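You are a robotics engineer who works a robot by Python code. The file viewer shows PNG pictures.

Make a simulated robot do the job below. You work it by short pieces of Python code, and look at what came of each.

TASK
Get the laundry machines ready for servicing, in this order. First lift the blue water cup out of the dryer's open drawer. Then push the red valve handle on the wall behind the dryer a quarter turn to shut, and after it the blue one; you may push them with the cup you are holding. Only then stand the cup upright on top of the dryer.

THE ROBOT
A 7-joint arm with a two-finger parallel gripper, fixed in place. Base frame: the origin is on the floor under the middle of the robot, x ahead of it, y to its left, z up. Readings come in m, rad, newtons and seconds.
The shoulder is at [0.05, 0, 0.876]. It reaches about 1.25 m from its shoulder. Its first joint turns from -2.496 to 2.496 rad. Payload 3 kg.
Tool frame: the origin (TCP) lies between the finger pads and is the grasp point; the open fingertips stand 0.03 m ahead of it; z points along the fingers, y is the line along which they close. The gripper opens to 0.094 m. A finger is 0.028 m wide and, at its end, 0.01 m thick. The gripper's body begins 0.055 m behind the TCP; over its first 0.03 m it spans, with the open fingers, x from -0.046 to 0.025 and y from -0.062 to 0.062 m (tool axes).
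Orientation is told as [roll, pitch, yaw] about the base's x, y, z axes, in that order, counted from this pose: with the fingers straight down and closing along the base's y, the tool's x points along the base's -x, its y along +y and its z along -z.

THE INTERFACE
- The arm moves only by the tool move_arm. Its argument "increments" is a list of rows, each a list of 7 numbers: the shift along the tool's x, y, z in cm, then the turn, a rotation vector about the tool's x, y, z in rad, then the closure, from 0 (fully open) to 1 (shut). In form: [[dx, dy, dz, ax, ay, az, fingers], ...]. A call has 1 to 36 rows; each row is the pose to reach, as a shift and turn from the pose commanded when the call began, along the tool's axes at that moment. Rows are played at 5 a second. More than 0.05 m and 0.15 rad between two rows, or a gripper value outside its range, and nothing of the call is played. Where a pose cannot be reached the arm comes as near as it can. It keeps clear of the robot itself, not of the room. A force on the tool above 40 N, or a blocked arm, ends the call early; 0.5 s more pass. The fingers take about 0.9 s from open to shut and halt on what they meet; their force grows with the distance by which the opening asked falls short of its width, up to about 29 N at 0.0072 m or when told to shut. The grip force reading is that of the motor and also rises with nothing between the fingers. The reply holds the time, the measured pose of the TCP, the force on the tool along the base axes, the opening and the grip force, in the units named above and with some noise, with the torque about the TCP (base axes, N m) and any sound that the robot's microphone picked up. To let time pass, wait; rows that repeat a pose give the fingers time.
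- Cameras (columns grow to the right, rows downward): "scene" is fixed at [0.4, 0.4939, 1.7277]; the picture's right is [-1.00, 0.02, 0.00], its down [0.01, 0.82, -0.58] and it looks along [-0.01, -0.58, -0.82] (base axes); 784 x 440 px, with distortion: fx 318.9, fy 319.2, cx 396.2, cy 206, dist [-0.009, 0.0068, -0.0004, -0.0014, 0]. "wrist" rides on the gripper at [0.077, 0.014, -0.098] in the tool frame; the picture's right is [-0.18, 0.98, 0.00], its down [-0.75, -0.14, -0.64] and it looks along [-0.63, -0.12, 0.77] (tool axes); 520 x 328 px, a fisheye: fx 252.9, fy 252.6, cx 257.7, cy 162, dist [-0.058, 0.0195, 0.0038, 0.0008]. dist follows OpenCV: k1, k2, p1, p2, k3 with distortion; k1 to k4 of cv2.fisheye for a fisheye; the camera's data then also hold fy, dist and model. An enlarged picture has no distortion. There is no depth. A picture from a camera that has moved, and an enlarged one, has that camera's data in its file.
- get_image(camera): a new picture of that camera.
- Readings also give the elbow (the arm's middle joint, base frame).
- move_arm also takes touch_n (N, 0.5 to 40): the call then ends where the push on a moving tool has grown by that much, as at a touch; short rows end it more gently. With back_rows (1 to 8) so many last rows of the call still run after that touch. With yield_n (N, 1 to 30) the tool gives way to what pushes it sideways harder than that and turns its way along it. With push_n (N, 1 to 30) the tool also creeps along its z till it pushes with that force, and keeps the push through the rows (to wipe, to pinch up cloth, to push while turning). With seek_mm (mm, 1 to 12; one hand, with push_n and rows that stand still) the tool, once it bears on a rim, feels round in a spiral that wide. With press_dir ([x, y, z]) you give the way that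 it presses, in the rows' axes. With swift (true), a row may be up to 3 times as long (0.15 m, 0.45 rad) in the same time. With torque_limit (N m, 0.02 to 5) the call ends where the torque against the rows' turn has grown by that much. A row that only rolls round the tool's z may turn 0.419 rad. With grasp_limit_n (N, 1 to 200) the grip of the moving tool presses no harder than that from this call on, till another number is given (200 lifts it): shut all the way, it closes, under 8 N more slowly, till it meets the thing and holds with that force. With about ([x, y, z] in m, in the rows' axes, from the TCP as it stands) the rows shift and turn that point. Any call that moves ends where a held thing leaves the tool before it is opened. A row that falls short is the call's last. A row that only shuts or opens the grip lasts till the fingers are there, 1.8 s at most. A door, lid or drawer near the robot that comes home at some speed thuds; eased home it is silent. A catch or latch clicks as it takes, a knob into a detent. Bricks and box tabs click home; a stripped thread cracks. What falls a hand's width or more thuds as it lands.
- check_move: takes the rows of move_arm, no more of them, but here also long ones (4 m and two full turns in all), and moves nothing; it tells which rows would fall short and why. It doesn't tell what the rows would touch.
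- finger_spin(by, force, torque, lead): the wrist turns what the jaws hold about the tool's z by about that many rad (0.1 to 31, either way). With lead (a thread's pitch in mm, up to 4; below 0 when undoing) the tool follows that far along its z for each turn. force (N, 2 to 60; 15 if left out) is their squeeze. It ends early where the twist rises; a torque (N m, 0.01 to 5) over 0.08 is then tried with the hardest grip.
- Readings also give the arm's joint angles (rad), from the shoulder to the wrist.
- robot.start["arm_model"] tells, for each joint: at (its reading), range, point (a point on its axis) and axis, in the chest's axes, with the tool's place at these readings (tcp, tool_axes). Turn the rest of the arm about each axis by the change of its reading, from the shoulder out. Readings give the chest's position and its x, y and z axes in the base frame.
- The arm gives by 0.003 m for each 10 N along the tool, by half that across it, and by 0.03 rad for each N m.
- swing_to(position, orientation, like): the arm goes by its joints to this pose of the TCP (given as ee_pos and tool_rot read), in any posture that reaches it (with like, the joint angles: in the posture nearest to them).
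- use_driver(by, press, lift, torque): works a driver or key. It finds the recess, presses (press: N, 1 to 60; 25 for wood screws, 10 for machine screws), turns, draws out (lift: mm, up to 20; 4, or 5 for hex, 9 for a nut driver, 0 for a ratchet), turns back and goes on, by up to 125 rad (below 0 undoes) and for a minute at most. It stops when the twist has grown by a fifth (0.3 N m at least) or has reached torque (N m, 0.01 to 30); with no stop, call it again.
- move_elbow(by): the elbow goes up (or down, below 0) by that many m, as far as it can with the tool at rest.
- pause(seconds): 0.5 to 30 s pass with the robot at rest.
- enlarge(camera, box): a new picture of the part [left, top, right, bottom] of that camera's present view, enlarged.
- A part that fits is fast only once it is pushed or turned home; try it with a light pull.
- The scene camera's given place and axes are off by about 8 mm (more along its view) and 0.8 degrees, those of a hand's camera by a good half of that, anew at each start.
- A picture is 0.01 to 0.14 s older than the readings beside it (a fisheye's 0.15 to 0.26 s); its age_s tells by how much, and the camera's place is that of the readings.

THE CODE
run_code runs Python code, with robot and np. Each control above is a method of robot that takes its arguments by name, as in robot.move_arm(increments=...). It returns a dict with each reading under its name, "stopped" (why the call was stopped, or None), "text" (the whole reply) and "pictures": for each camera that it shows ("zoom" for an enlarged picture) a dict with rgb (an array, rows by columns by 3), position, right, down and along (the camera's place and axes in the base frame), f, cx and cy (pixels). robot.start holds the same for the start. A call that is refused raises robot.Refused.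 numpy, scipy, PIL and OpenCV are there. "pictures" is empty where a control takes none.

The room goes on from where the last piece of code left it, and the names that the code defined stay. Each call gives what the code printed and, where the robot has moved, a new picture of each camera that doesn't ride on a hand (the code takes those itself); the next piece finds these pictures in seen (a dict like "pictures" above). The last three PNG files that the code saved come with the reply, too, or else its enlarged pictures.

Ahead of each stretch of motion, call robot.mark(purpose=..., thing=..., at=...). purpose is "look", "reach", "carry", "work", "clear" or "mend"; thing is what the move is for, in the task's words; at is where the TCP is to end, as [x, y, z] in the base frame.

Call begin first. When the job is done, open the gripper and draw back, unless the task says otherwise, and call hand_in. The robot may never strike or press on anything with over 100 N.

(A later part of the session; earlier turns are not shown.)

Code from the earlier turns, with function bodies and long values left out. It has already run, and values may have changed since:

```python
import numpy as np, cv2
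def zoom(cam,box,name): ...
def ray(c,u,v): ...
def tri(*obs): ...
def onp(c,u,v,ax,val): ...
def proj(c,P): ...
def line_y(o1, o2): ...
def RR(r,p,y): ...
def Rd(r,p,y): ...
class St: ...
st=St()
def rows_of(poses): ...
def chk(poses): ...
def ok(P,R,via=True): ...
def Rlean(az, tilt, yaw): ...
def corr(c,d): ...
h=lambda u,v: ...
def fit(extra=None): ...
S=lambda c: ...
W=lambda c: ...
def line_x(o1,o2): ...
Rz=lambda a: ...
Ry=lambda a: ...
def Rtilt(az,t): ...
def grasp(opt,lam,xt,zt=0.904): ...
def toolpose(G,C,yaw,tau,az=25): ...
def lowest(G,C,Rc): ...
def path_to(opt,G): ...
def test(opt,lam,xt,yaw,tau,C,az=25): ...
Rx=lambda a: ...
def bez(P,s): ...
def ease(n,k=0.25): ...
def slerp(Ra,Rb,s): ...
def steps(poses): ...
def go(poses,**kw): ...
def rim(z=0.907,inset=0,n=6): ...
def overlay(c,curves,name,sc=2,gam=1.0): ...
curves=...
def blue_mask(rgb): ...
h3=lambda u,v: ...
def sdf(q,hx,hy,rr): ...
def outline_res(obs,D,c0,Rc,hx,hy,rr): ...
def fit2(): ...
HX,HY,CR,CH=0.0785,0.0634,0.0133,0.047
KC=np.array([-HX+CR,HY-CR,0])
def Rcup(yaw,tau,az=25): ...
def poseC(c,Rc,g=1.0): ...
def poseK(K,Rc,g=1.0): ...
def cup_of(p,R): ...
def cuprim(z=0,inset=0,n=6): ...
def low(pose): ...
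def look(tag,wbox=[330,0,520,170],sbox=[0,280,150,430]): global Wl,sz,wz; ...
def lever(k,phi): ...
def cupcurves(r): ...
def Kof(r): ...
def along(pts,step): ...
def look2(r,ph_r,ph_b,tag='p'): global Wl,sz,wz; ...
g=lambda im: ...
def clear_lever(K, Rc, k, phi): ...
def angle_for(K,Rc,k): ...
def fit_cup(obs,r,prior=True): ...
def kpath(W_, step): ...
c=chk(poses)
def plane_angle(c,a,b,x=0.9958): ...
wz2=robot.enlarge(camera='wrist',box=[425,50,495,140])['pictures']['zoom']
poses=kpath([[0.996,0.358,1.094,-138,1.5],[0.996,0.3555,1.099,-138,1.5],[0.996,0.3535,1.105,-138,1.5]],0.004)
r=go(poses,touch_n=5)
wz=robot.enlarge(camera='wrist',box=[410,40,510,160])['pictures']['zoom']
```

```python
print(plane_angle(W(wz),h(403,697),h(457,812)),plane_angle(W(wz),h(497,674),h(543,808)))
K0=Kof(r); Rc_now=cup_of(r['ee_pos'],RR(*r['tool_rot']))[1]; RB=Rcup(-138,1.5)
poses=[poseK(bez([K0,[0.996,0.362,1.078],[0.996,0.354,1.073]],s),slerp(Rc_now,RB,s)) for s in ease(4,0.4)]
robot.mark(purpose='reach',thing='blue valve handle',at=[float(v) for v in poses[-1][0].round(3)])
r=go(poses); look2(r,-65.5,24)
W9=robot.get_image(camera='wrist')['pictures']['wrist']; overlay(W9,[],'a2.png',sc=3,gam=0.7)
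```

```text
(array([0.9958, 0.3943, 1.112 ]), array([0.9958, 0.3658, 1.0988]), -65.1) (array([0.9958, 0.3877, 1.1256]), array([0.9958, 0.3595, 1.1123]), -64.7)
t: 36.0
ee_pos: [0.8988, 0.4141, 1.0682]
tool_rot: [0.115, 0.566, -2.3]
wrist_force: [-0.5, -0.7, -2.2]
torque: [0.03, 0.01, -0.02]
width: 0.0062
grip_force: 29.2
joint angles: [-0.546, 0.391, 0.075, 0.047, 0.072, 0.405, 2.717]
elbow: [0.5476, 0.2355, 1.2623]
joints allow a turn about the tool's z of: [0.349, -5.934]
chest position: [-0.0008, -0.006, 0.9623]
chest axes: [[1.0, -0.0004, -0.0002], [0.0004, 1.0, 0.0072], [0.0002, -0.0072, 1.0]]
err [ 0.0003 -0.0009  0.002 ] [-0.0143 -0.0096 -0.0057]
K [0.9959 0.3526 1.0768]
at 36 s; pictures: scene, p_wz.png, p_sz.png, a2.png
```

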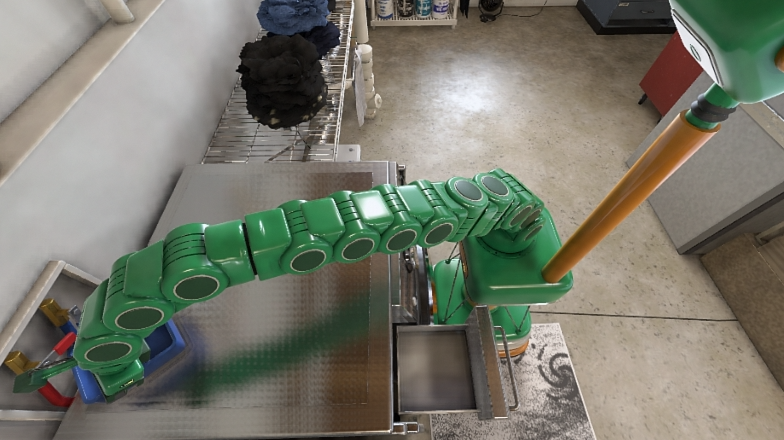

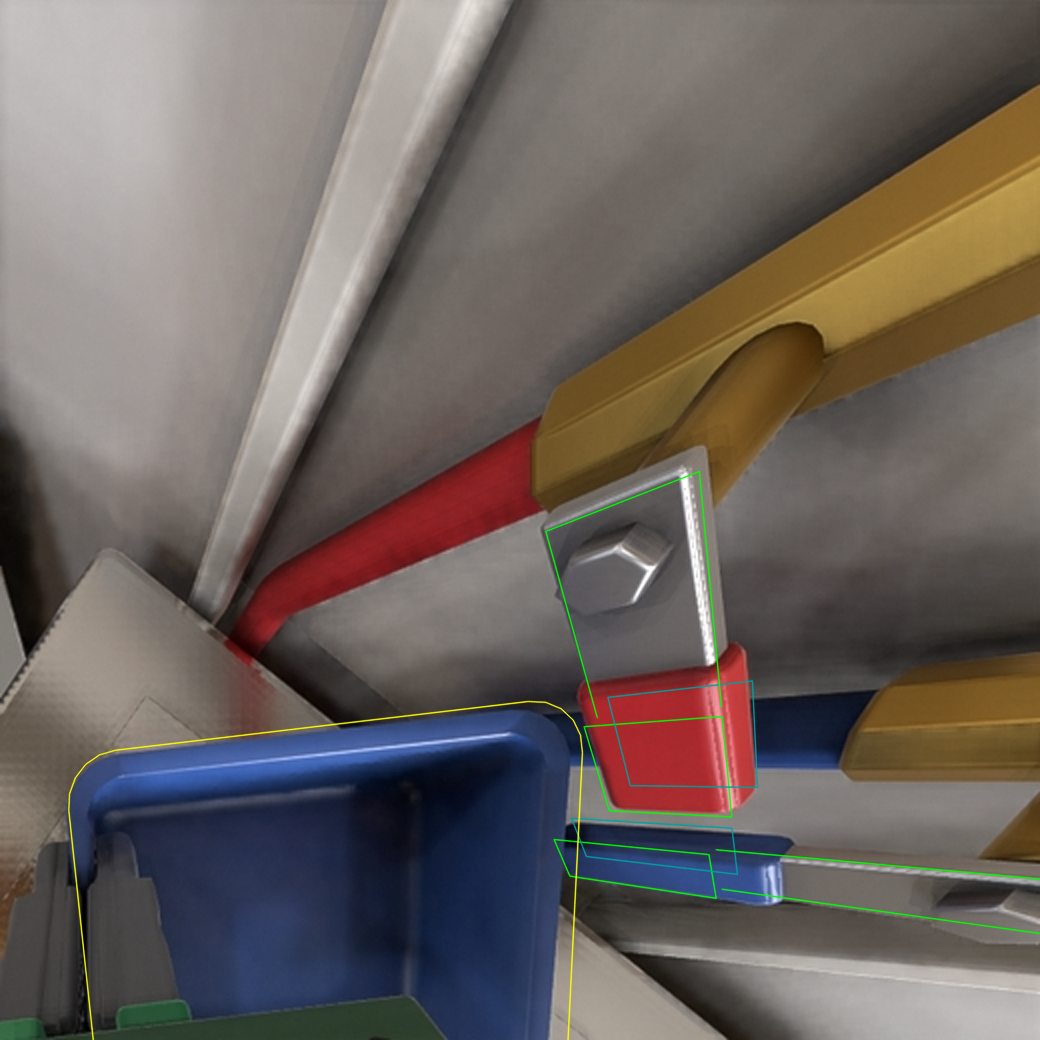

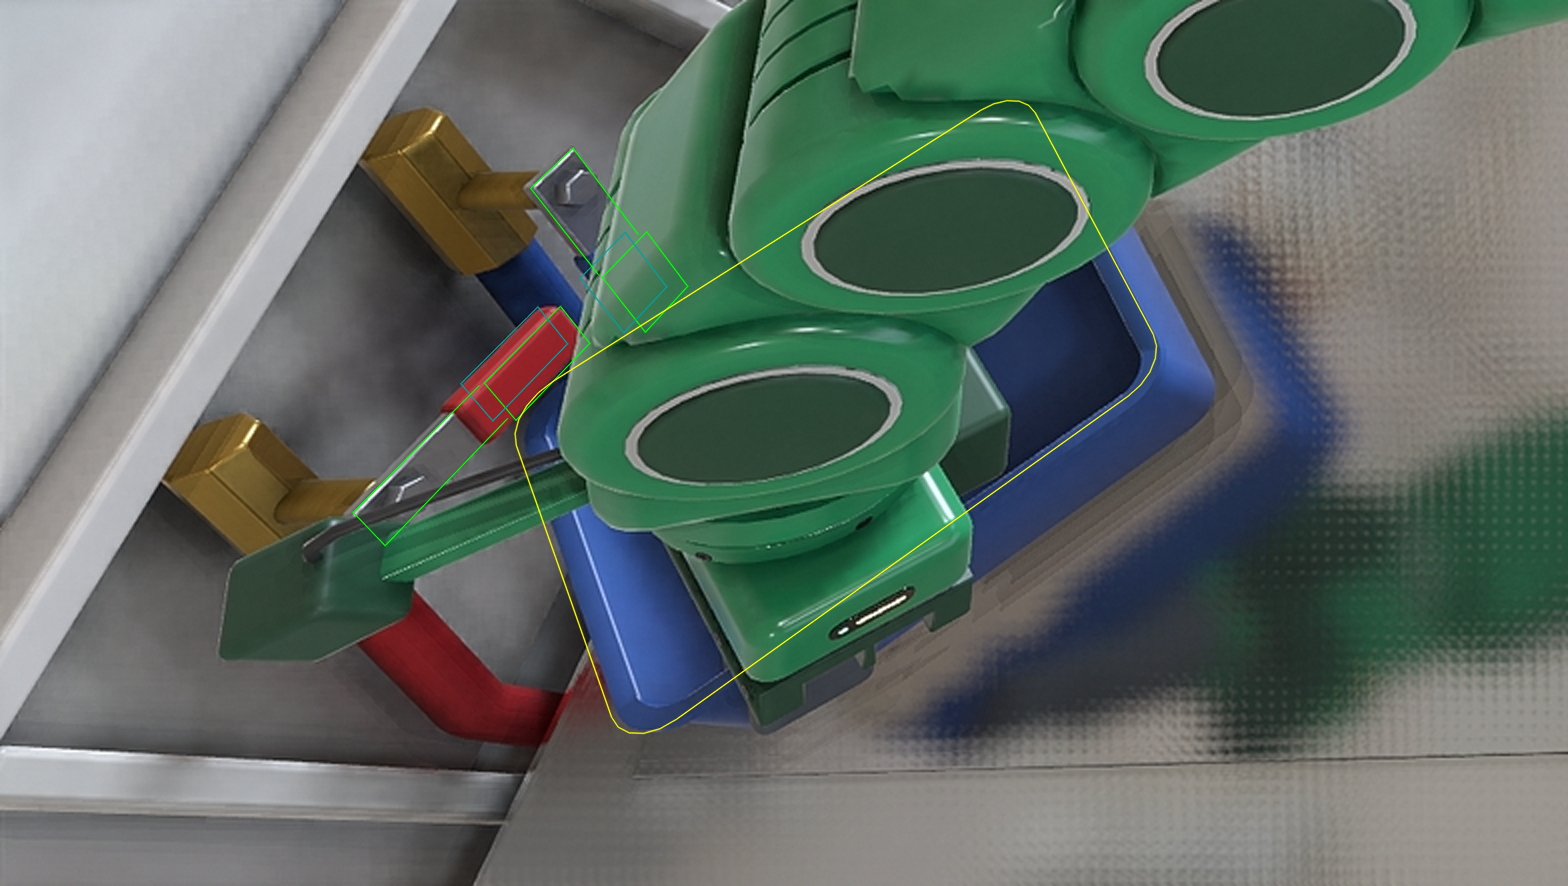

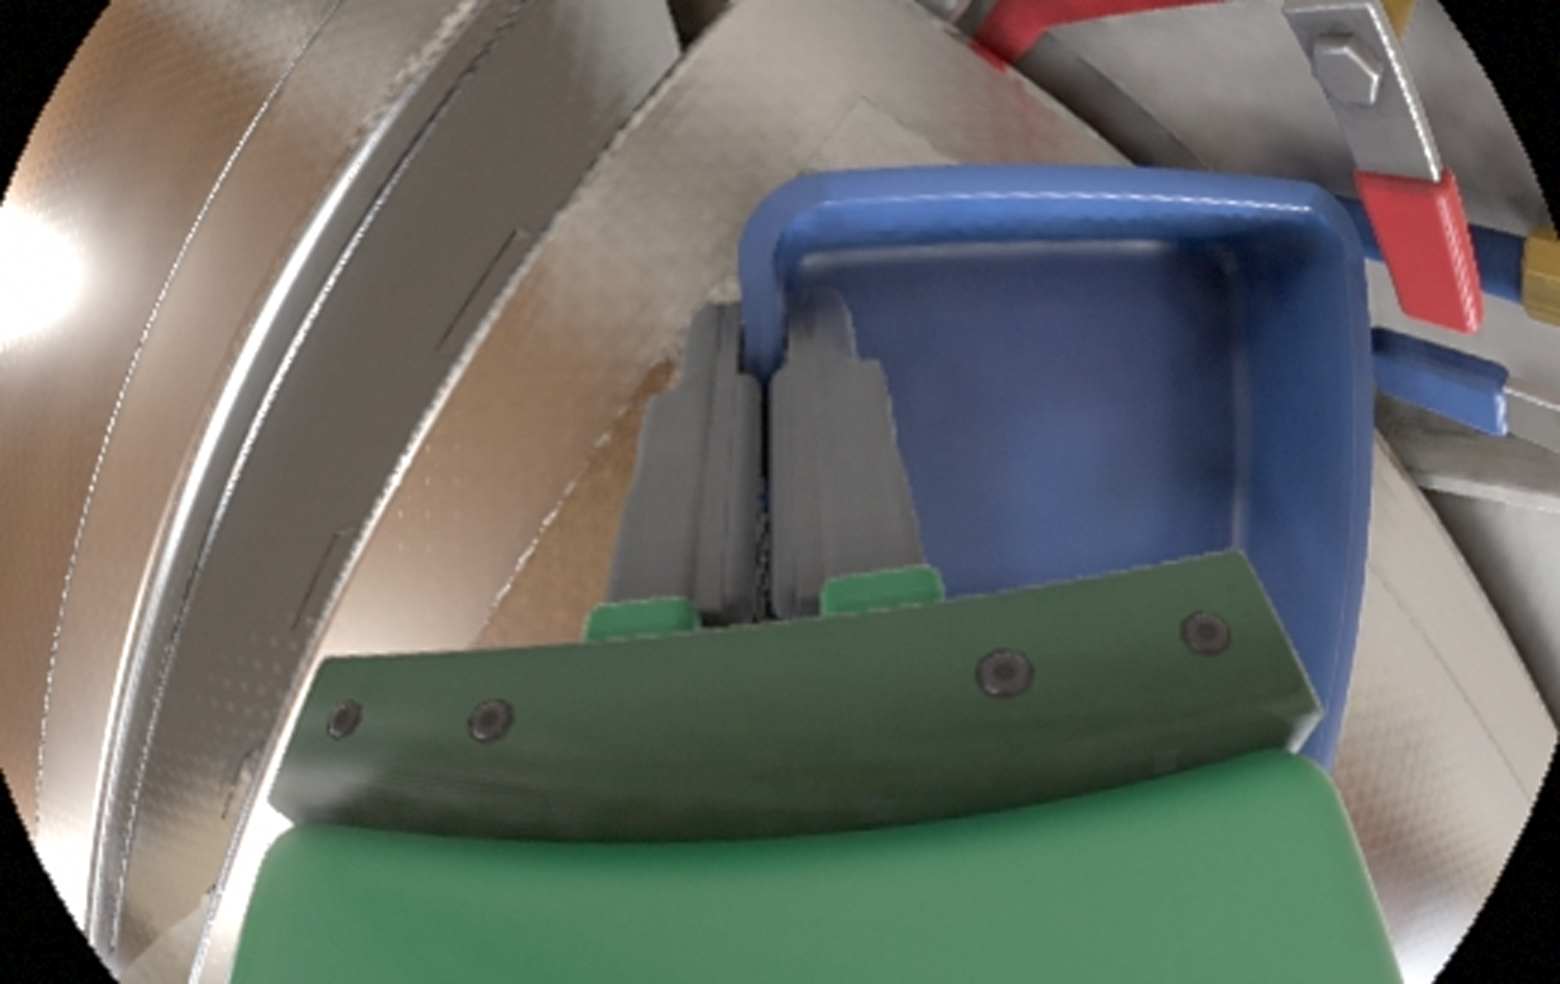

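```python
st.p=np.array(r['ee_pos']); st.R=RR(*r['tool_rot'])
dy=-0.0902+0.001
Wp=[[*Kof(r),-138,2.2]]+[[0.996,y+dy,z+0.001,-138,1.5] for y,z in [(0.432,1.073),(0.42,1.069),(0.405,1.067),(0.39,1.067),(0.380,1.072),(0.369,1.080),(0.363,1.087),(0.358,1.094),(0.3555,1.099)]]
poses=kpath(Wp,0.005)
print(len(poses),steps(poses),min(low(p) for p in poses)); c=chk(poses)
if 'every' in c['text']:
    robot.mark(purpose='work',thing='blue valve handle',at=[float(v) for v in poses[-1][0].round(3)])
    r=go(poses,touch_n=14)
    wz=robot.enlarge(camera='wrist',box=[410,40,510,160])['pictures']['zoom']
    overlay(W(wz),lever('b',-65)+cupcurves(r),'a3.png'); print(Kof(r))
```

```text
21 (np.float64(0.005097613995397847), 0.018355060459096895) 1.0167
every row is in reach
t: 40.6
ee_pos: [0.8993, 0.3269, 1.0902]
tool_rot: [0.07, 0.569, -2.314]
wrist_force: [-1.3, 2.3, -5.2]
torque: [0.42, 0.47, 0.07]
width: 0.0068
grip_force: 28.9
joint angles: [-0.504, 0.342, 0.124, 0.103, 0.112, 0.387, 2.571]
elbow: [0.5394, 0.1702, 1.3044]
joints allow a turn about the tool's z of: [0.524, -5.76]
chest position: [-0.0008, -0.006, 0.9623]
chest axes: [[1.0, -0.0003, -0.0002], [0.0004, 1.0, 0.0072], [0.0002, -0.0072, 1.0]]
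err [ 0.0008 -0.0004 -0.003 ] [0.0134 0.0165 0.0045]
[0.9972 0.2662 1.0945]
at 41 s; pictures: scene, a3.png
```

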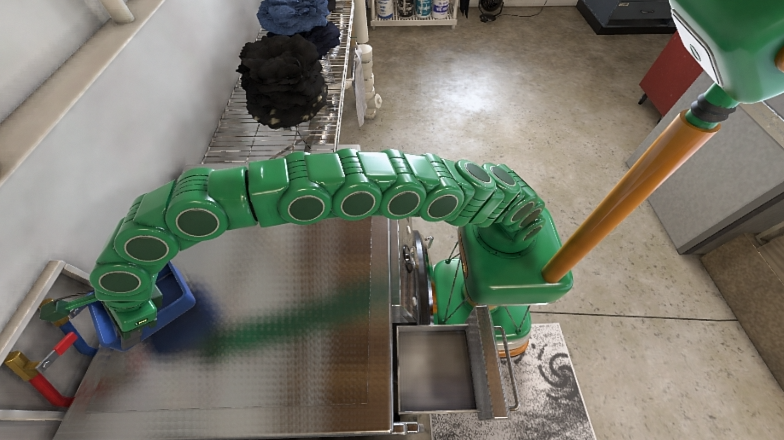

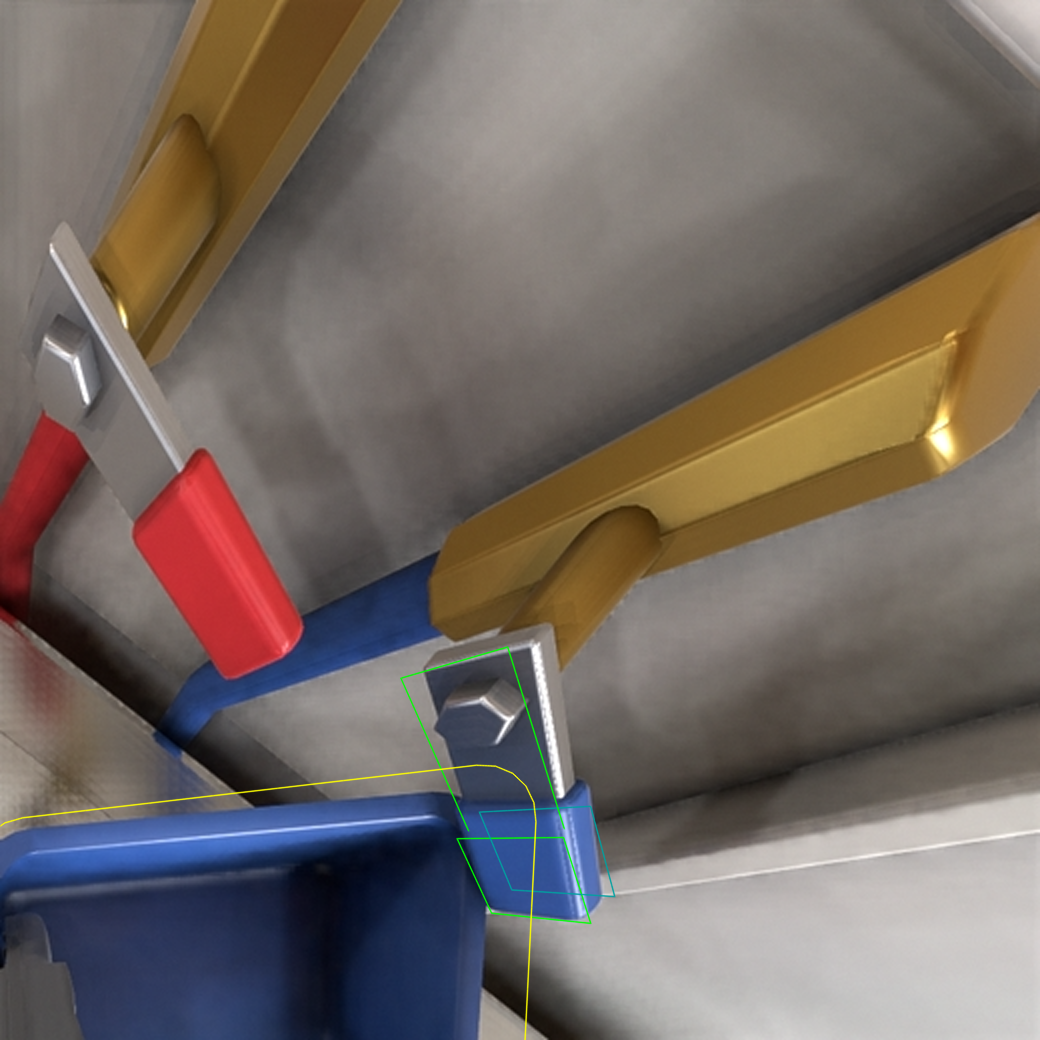

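```python
print(plane_angle(W(wz),h(425,670),h(464,797)),plane_angle(W(wz),h(531,646),h(561,795)))
print('red',plane_angle(W(wz),h(52,248),h(181,470)))
```

```text
(array([0.9958, 0.3027, 1.1162]), array([0.9958, 0.2755, 1.101 ]), -60.8) (array([0.9958, 0.2955, 1.1289]), array([0.9958, 0.2679, 1.1142]), -62.0)
red (array([0.9958, 0.3865, 1.1292]), array([0.9958, 0.3576, 1.1164]), -66.1)
at 41 s; pictures: none, as the robot has not moved
```

```python
Ke=np.array(Wp[-1][:3])
poses=kpath([[*Ke,-138,1.5],[*(Ke+[0,-0.001,0.0065]),-138,1.5]],0.0025)
r=go(poses,touch_n=5)
wz=robot.enlarge(camera='wrist',box=[410,40,510,160])['pictures']['zoom']
overlay(W(wz),lever('b',-65)+cupcurves(r),'a3.png'); print(Kof(r))
```

```text
t: 41.6
ee_pos: [0.898, 0.3269, 1.0957]
tool_rot: [0.058, 0.569, -2.319]
wrist_force: [-2.0, 3.1, -8.5]
torque: [0.67, 0.74, 0.09]
width: 0.0077
grip_force: 29.7
joint angles: [-0.506, 0.346, 0.127, 0.094, 0.12, 0.4, 2.571]
elbow: [0.542, 0.17, 1.303]
joints allow a turn about the tool's z of: [0.524, -5.76]
chest position: [-0.0008, -0.006, 0.9622]
chest axes: [[1.0, -0.0003, -0.0003], [0.0004, 1.0, 0.0071], [0.0003, -0.0071, 1.0]]
err [-0.0005  0.0006 -0.004 ] [0.0202 0.0239 0.006 ]
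[0.996  0.2664 1.0989]
at 42 s; pictures: scene, a3.png
```

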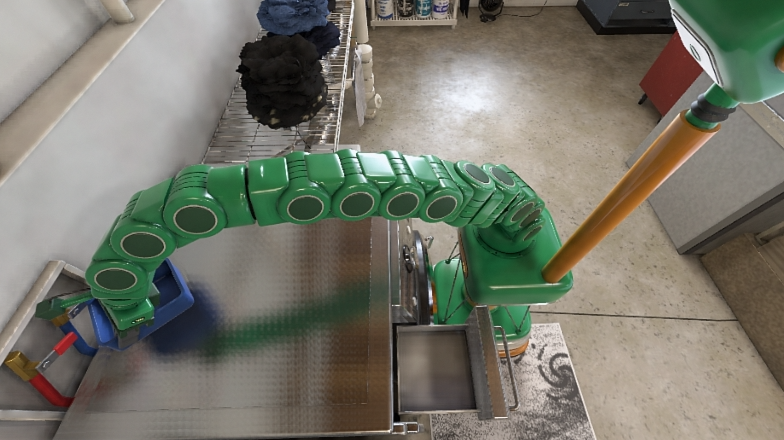

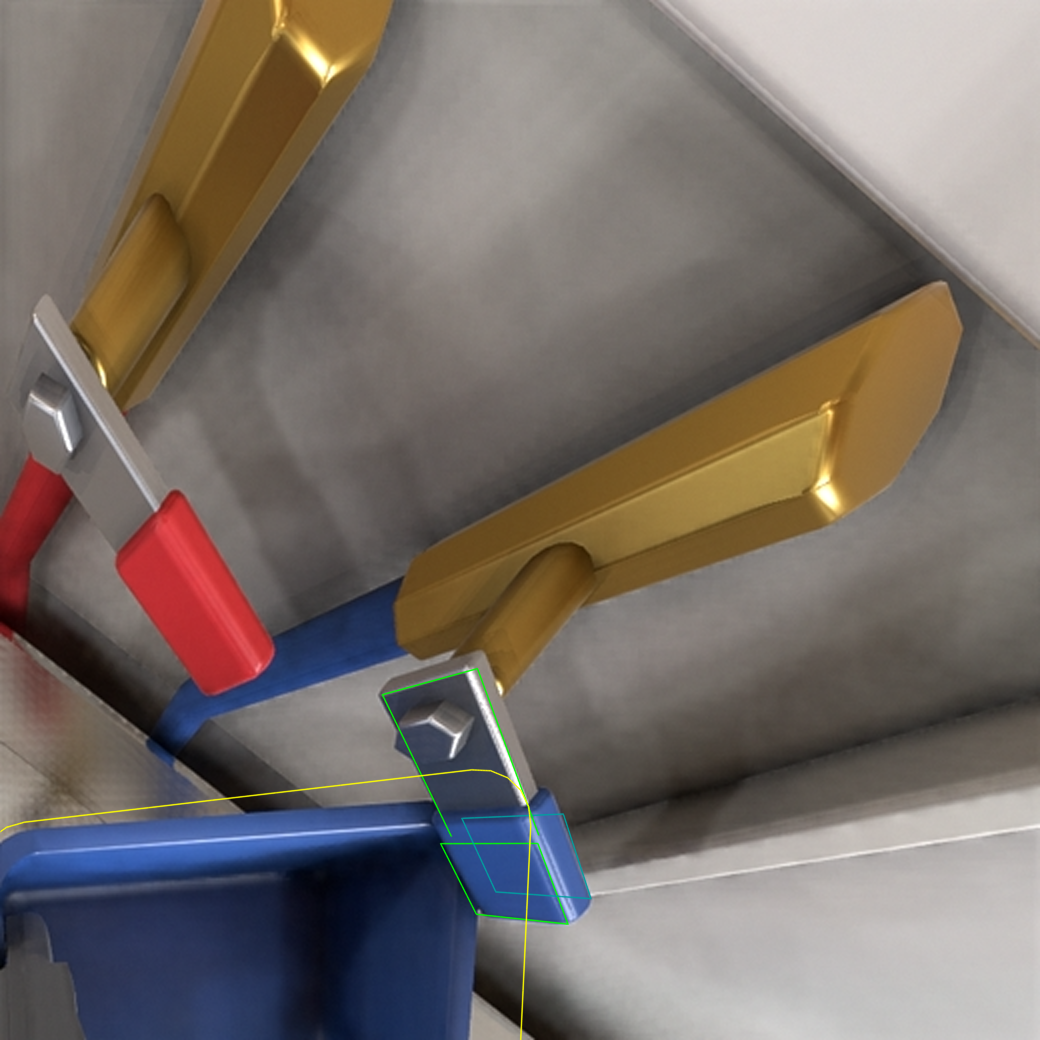

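```python
print(plane_angle(W(wz),h(382,696),h(437,808)),plane_angle(W(wz),h(470,670),h(526,802)))
cS,RS=cup_of(st.p,st.R)
RL=Rz(-138); cP=np.array([0.77,0.25,1.002+CH+0.016])
ss=ease(11,0.35)
poses=[poseC(bez([cS,cS+[-0.004,0.004,-0.045],cS+[-0.04,0,-0.015],cP+[0.02,0,0.015],cP],s),slerp(RS,RL,s)) for s in ss]
print(steps(poses),[low(p) for p in poses]); print([ (cup_of(*p[:2])[0]+cup_of(*p[:2])[1]@KC).round(3).tolist() for p in poses[:4]])
pl=poseC(cP-[0,0,0.016],RL)
c=chk(poses+[pl,(pl[0]+[-0.06,-0.05,0.14],pl[1],0.5)])
if 'every' in c['text']:
    robot.mark(purpose='carry',thing='blue water cup',at=[float(v) for v in pl[0].round(3)])
    r=go(poses)
    W10=robot.get_image(camera='wrist')['pictures']['wrist']; overlay(W10,[],'a2.png',sc=3,gam=0.7)
    sz=robot.enlarge(camera='scene',box=[110,240,270,380])['pictures']['zoom']; overlay(S(sz),cupcurves(r),'p_sz.png')
    sv=robot.enlarge(camera='scene',box=[0,280,150,430])['pictures']['zoom']; overlay(S(sv),lever('r',-65)+lever('b',-65),'p_sv.png')
```

```text
(array([0.9958, 0.3041, 1.112 ]), array([0.9958, 0.2756, 1.0988]), -65.1) (array([0.9958, 0.298 , 1.1259]), array([0.9958, 0.2689, 1.1134]), -66.8)
(np.float64(0.028829886759398713), 0.003658539539117003) [1.0521, 1.0445, 1.0363, 1.0314, 1.0306, 1.031, 1.0297, 1.0261, 1.022, 1.019, 1.018]
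[[0.996, 0.266, 1.103], [0.994, 0.266, 1.095], [0.988, 0.267, 1.087], [0.975, 0.266, 1.081]]
every row is in reach
t: 44.2
ee_pos: [0.754, 0.316, 1.0593]
tool_rot: [0.082, 0.551, -2.312]
wrist_force: [-0.2, -0.7, -0.9]
torque: [0.02, 0.0, 0.03]
width: 0.0064
grip_force: 29.2
joint angles: [-0.466, 0.201, 0.077, 0.339, 0.063, 0.216, 2.637]
elbow: [0.4353, 0.1425, 1.3841]
joints allow a turn about the tool's z of: [0.524, -5.76]
chest position: [-0.0009, -0.0061, 0.9623]
chest axes: [[1.0, -0.0003, -0.0002], [0.0003, 1.0, 0.0073], [0.0002, -0.0073, 1.0]]
err [-0.0003 -0.0014 -0.0006] [ 0.0043 -0.0025 -0.0001]
at 44 s; pictures: scene, a2.png, p_sz.png, p_sv.png
```

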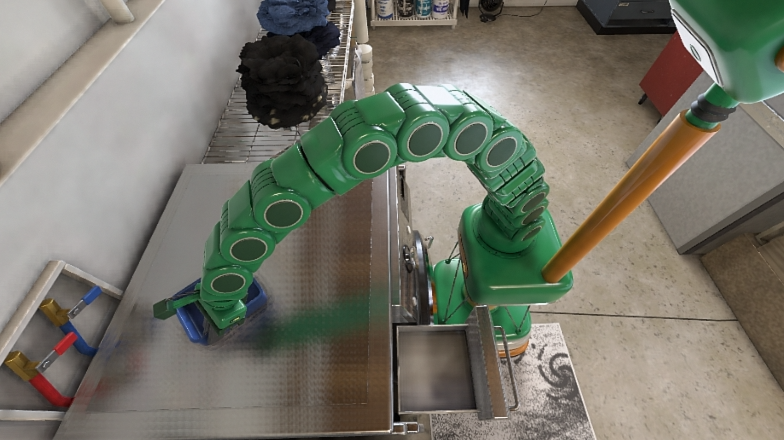

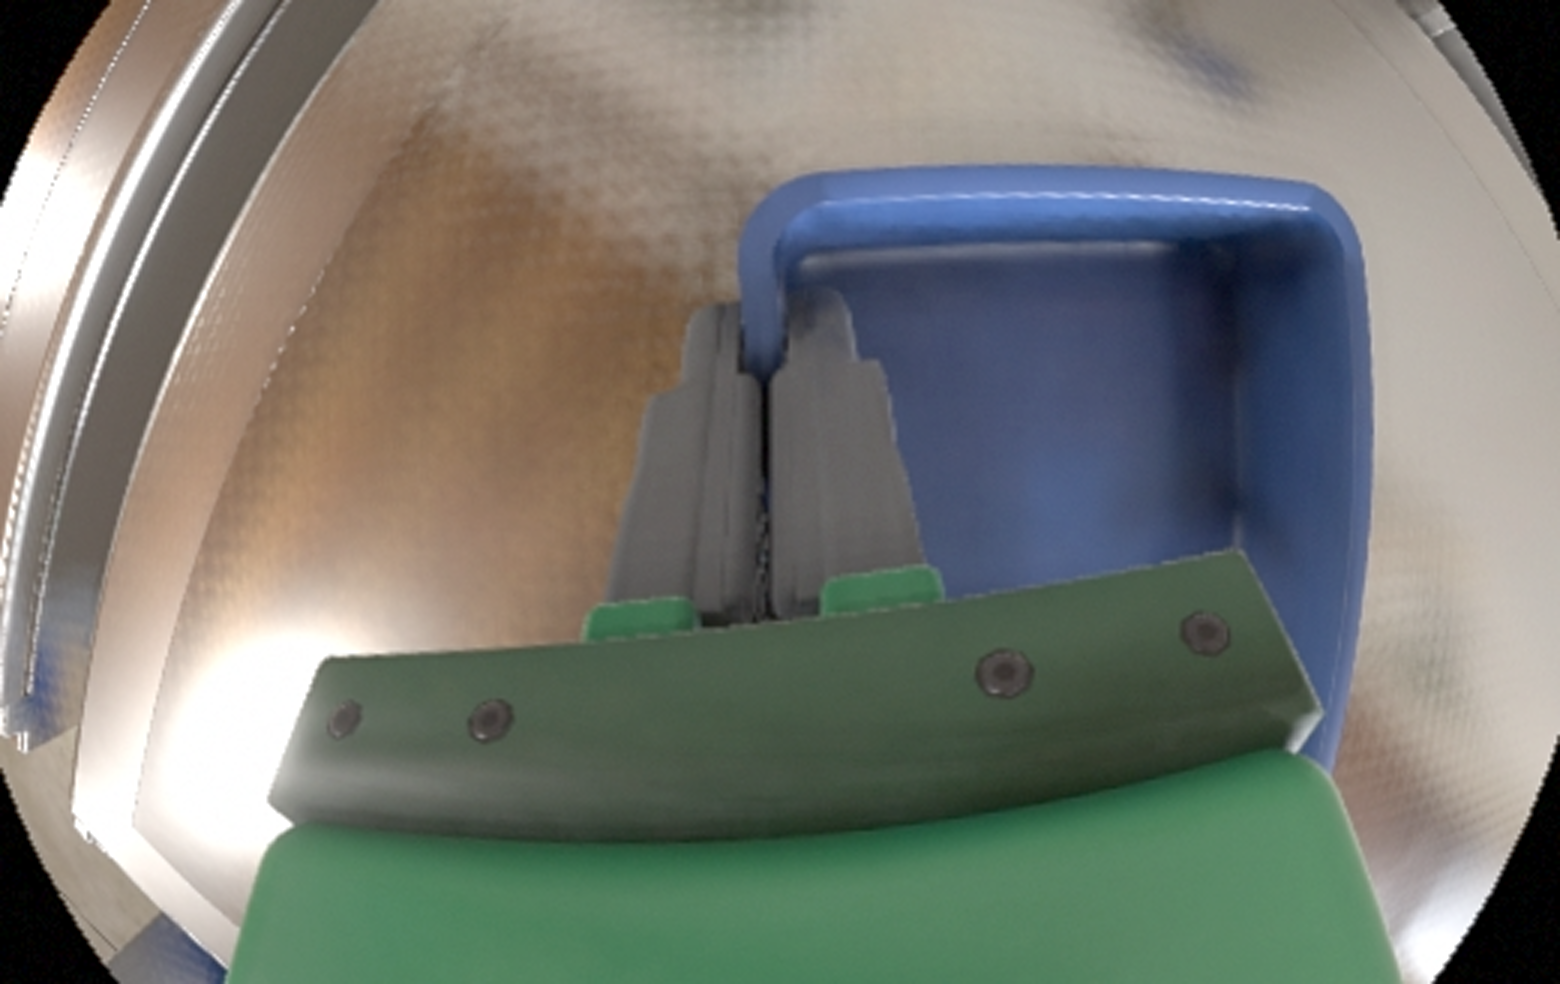

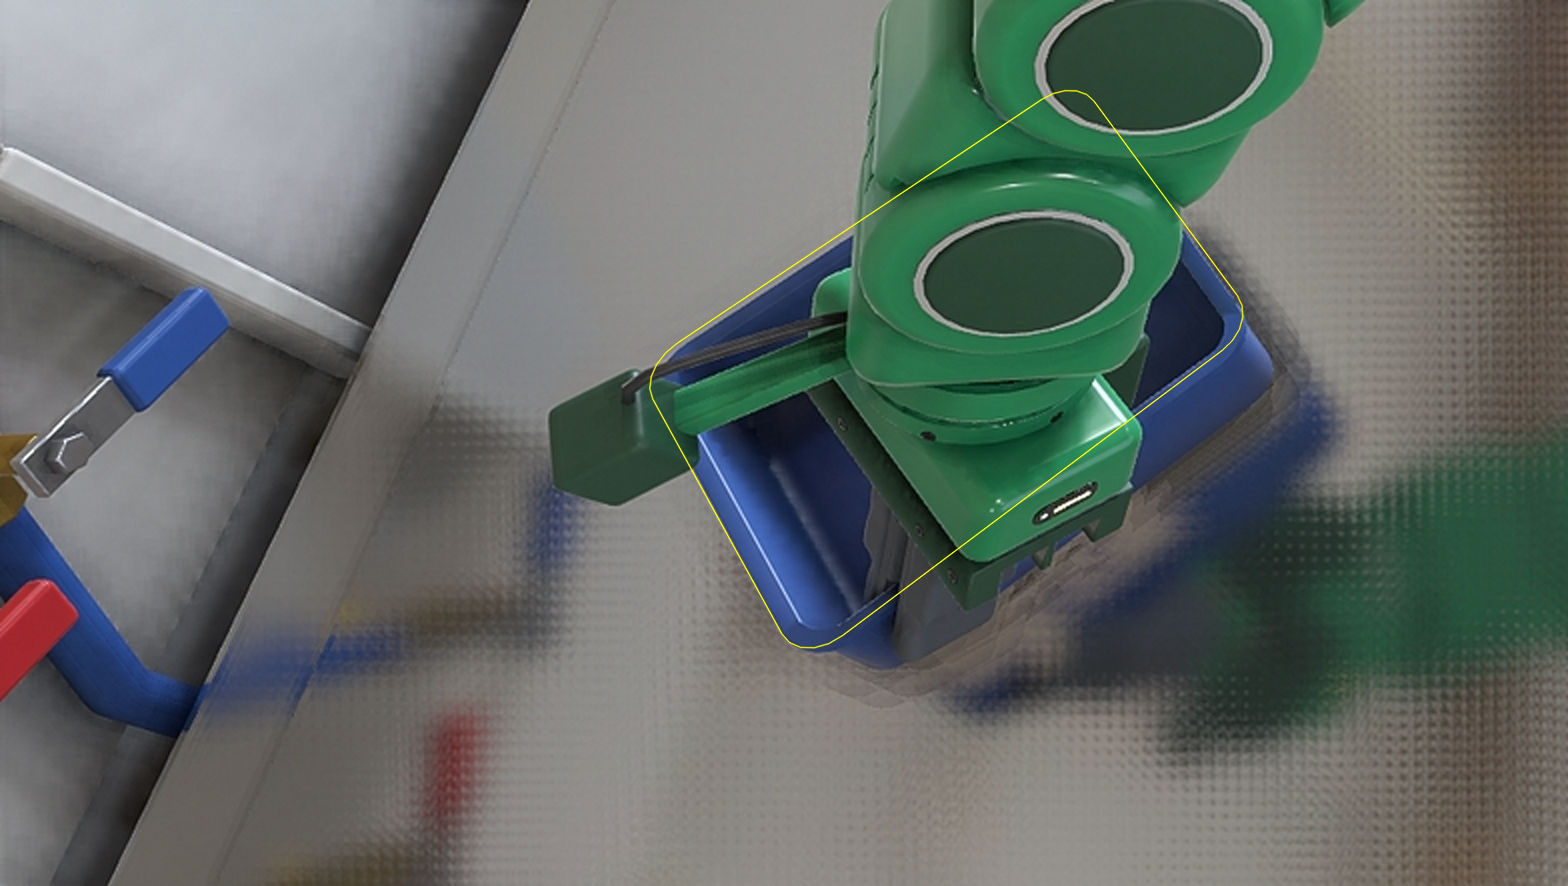

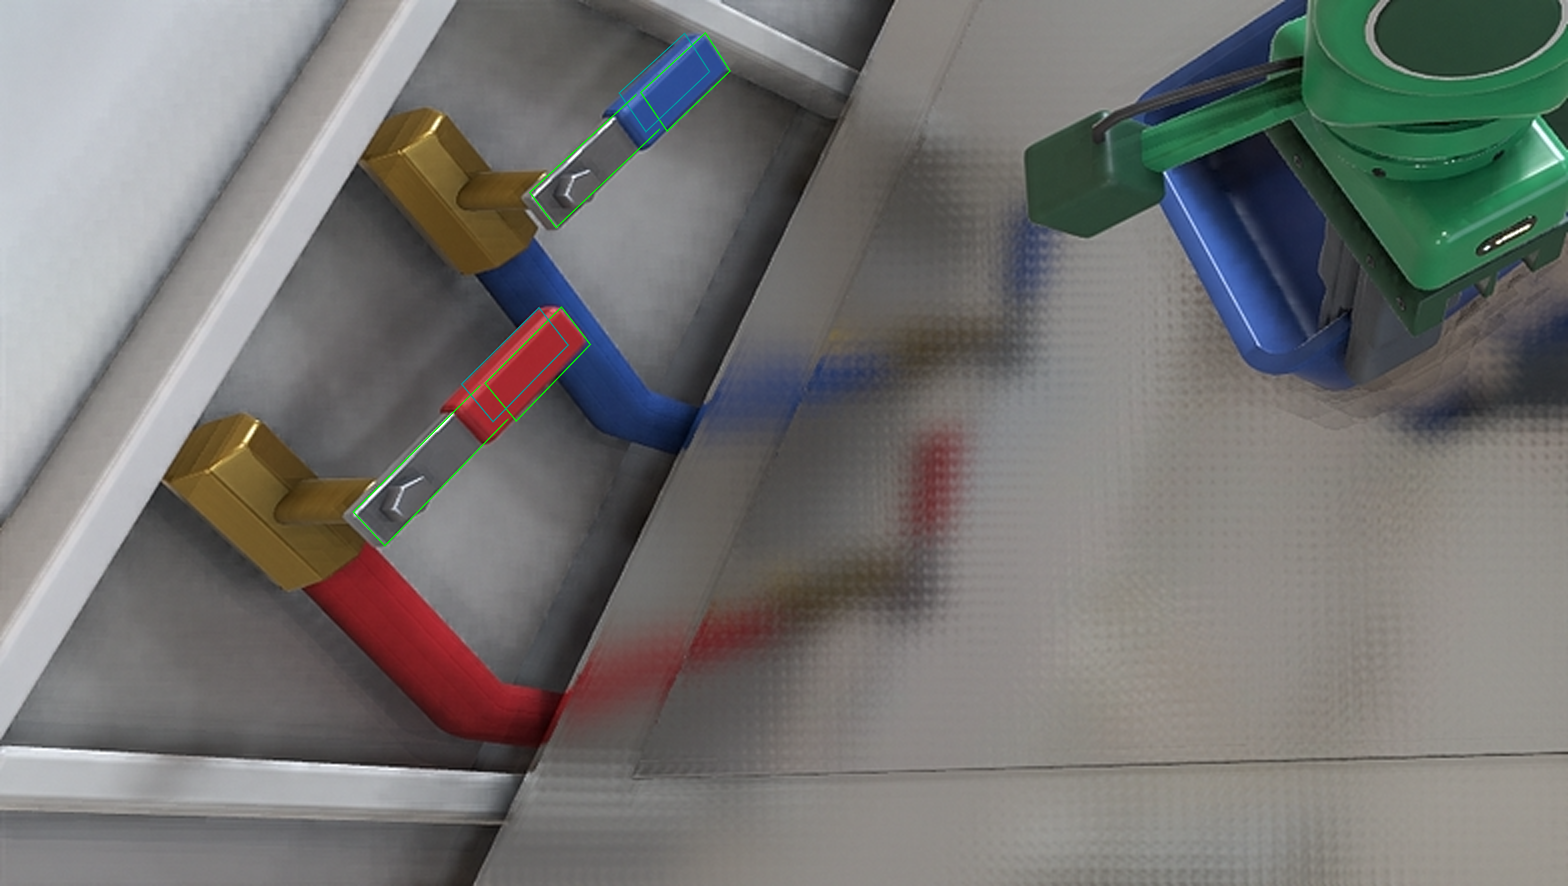

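```python
p0=st.p.copy()
poses=[(p0-[0,0,d],st.R,1.0) for d in (0.004,0.008,0.011,0.013,0.015,0.017,0.019,0.021,0.023,0.025)]
r=go(poses,touch_n=3)
c_,Rc_=cup_of(r['ee_pos'],RR(*r['tool_rot'])); print(c_,Rc_[:,2],low((r['ee_pos'],RR(*r['tool_rot']))))
sz=robot.enlarge(camera='scene',box=[150,260,290,370])['pictures']['zoom']; overlay(S(sz),cupcurves(r),'p_sz.png')
```

```text
t: 45.6
ee_pos: [0.754, 0.3173, 1.0497]
tool_rot: [0.08, 0.547, -2.316]
wrist_force: [-0.2, 0.0, 0.7]
torque: [0.07, 0.04, -0.02]
width: 0.0064
grip_force: 28.9
joint angles: [-0.466, 0.202, 0.079, 0.342, 0.068, 0.213, 2.632]
elbow: [0.4426, 0.1411, 1.3786]
joints allow a turn about the tool's z of: [0.524, -5.76]
chest position: [-0.0009, -0.0061, 0.9623]
chest axes: [[1.0, -0.0003, -0.0002], [0.0003, 1.0, 0.0073], [0.0002, -0.0073, 1.0]]
stopped in row 5: the force on the tool changed by as much as was asked; the commanded pose now lies on the row's line, as far along as the tool got
err [-0.0003 -0.0001  0.0148] [ 0.0025  0.0014 -0.003 ]
[0.76950133 0.24988095 1.05461546] [ 0.00140269 -0.00255084  0.99999576] 1.0074
at 46 s; pictures: scene, p_sz.png
```

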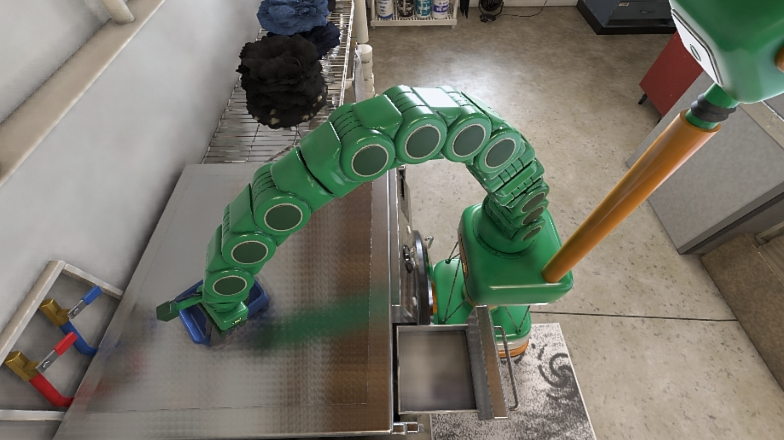

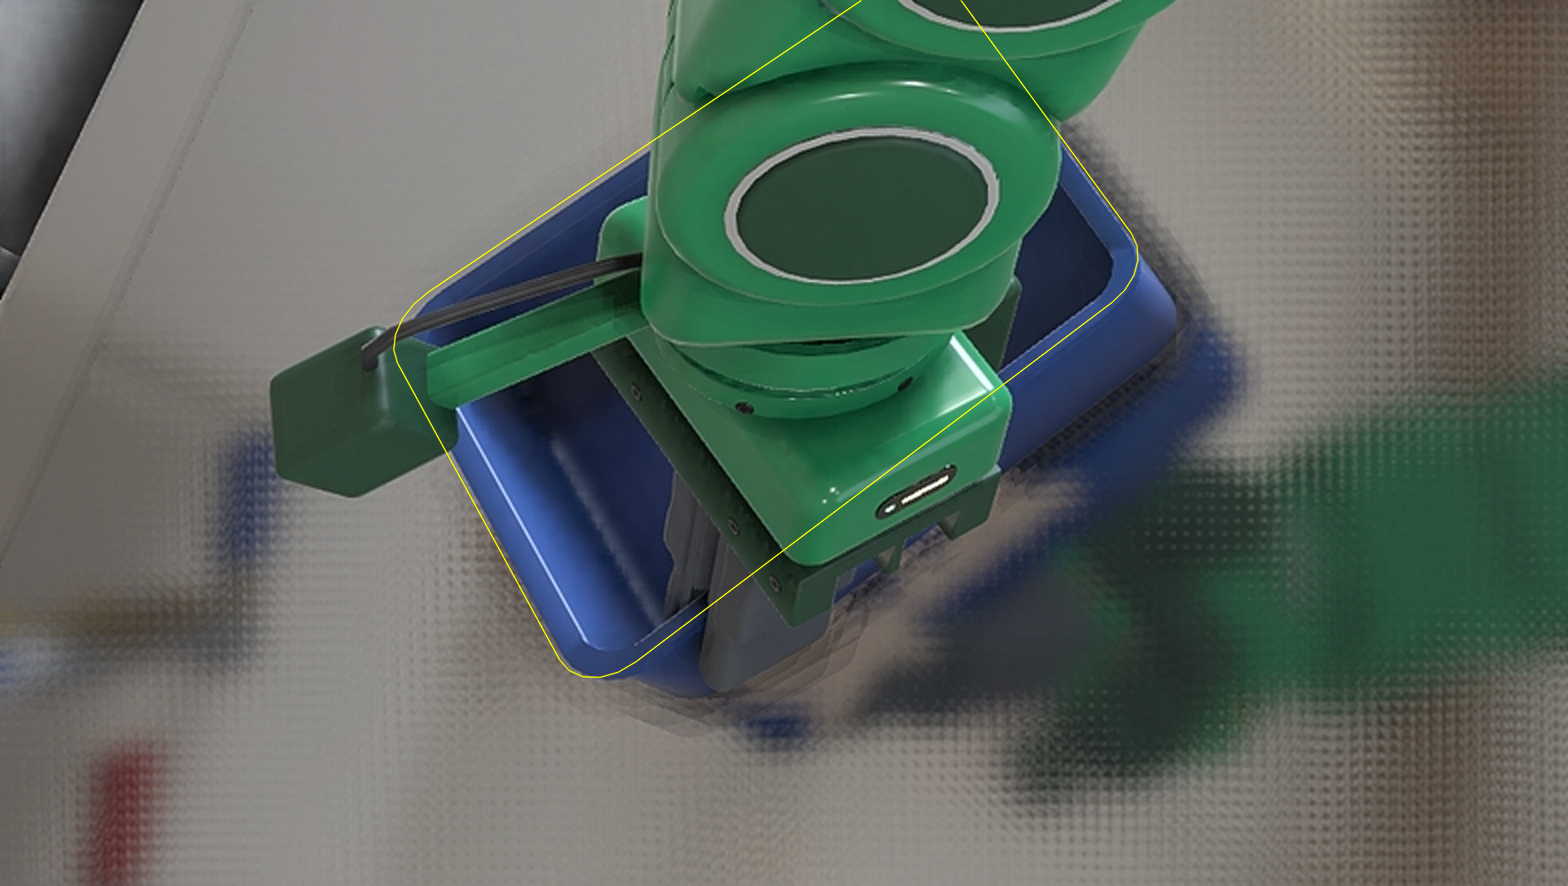

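```python
p0=st.p.copy(); pE=p0+[-0.10,-0.06,0.19]
poses=[(p0,st.R,0.58)]
ss=ease(9,0.35)
for s in ss:
    p=bez([p0,p0+[0,0,0.07],p0+[-0.02,-0.015,0.13],pE],s)
    poses.append((p,st.R,float(np.interp(p[2]-p0[2],[0.05,0.17],[0.58,0.0]))))
print(steps(poses)); c=chk(poses)
if 'every' in c['text']:
    robot.mark(purpose='clear',thing='blue water cup',at=[float(v) for v in pE.round(3)])
    r=go(poses)
    Wf=robot.get_image(camera='wrist')['pictures']['wrist']
    cupflat=[(np.array([0.7695,0.25,1.052])+cuprim()@Rz(-138).T,(255,255,0))]
    overlay(W(Wf),cupflat,'a2.png')
    sv=robot.enlarge(camera='scene',box=[0,250,290,420])['pictures']['zoom']; overlay(S(sv),lever('r',-65)+lever('b',-65)+cupflat,'p_sv.png')
    sd=robot.enlarge(camera='scene',box=[370,200,540,440])['pictures']['zoom']; overlay(S(sd),curves[1:],'p_sd.png')
```

```text
(np.float64(0.04121871529386973), 0.0)
every row is in reach
t: 48.7
ee_pos: [0.6562, 0.2565, 1.2404]
tool_rot: [0.078, 0.55, -2.313]
wrist_force: [-0.1, -0.8, 0.0]
torque: [0.0, -0.01, -0.01]
width: 0.0936
grip_force: 0.1
joint angles: [-0.417, 0.086, 0.058, 0.346, 0.063, 0.326, 2.669]
elbow: [0.3173, 0.0786, 1.4971]
joints allow a turn about the tool's z of: [0.524, -6.109]
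chest position: [-0.0009, -0.0061, 0.9623]
chest axes: [[1.0, -0.0003, -0.0001], [0.0003, 1.0, 0.0073], [0.0001, -0.0073, 1.0]]
err [ 0.0022 -0.0008  0.0007] [ 0.0034 -0.0008  0.004 ]
at 49 s; pictures: scene, a2.png, p_sv.png, p_sd.png
```

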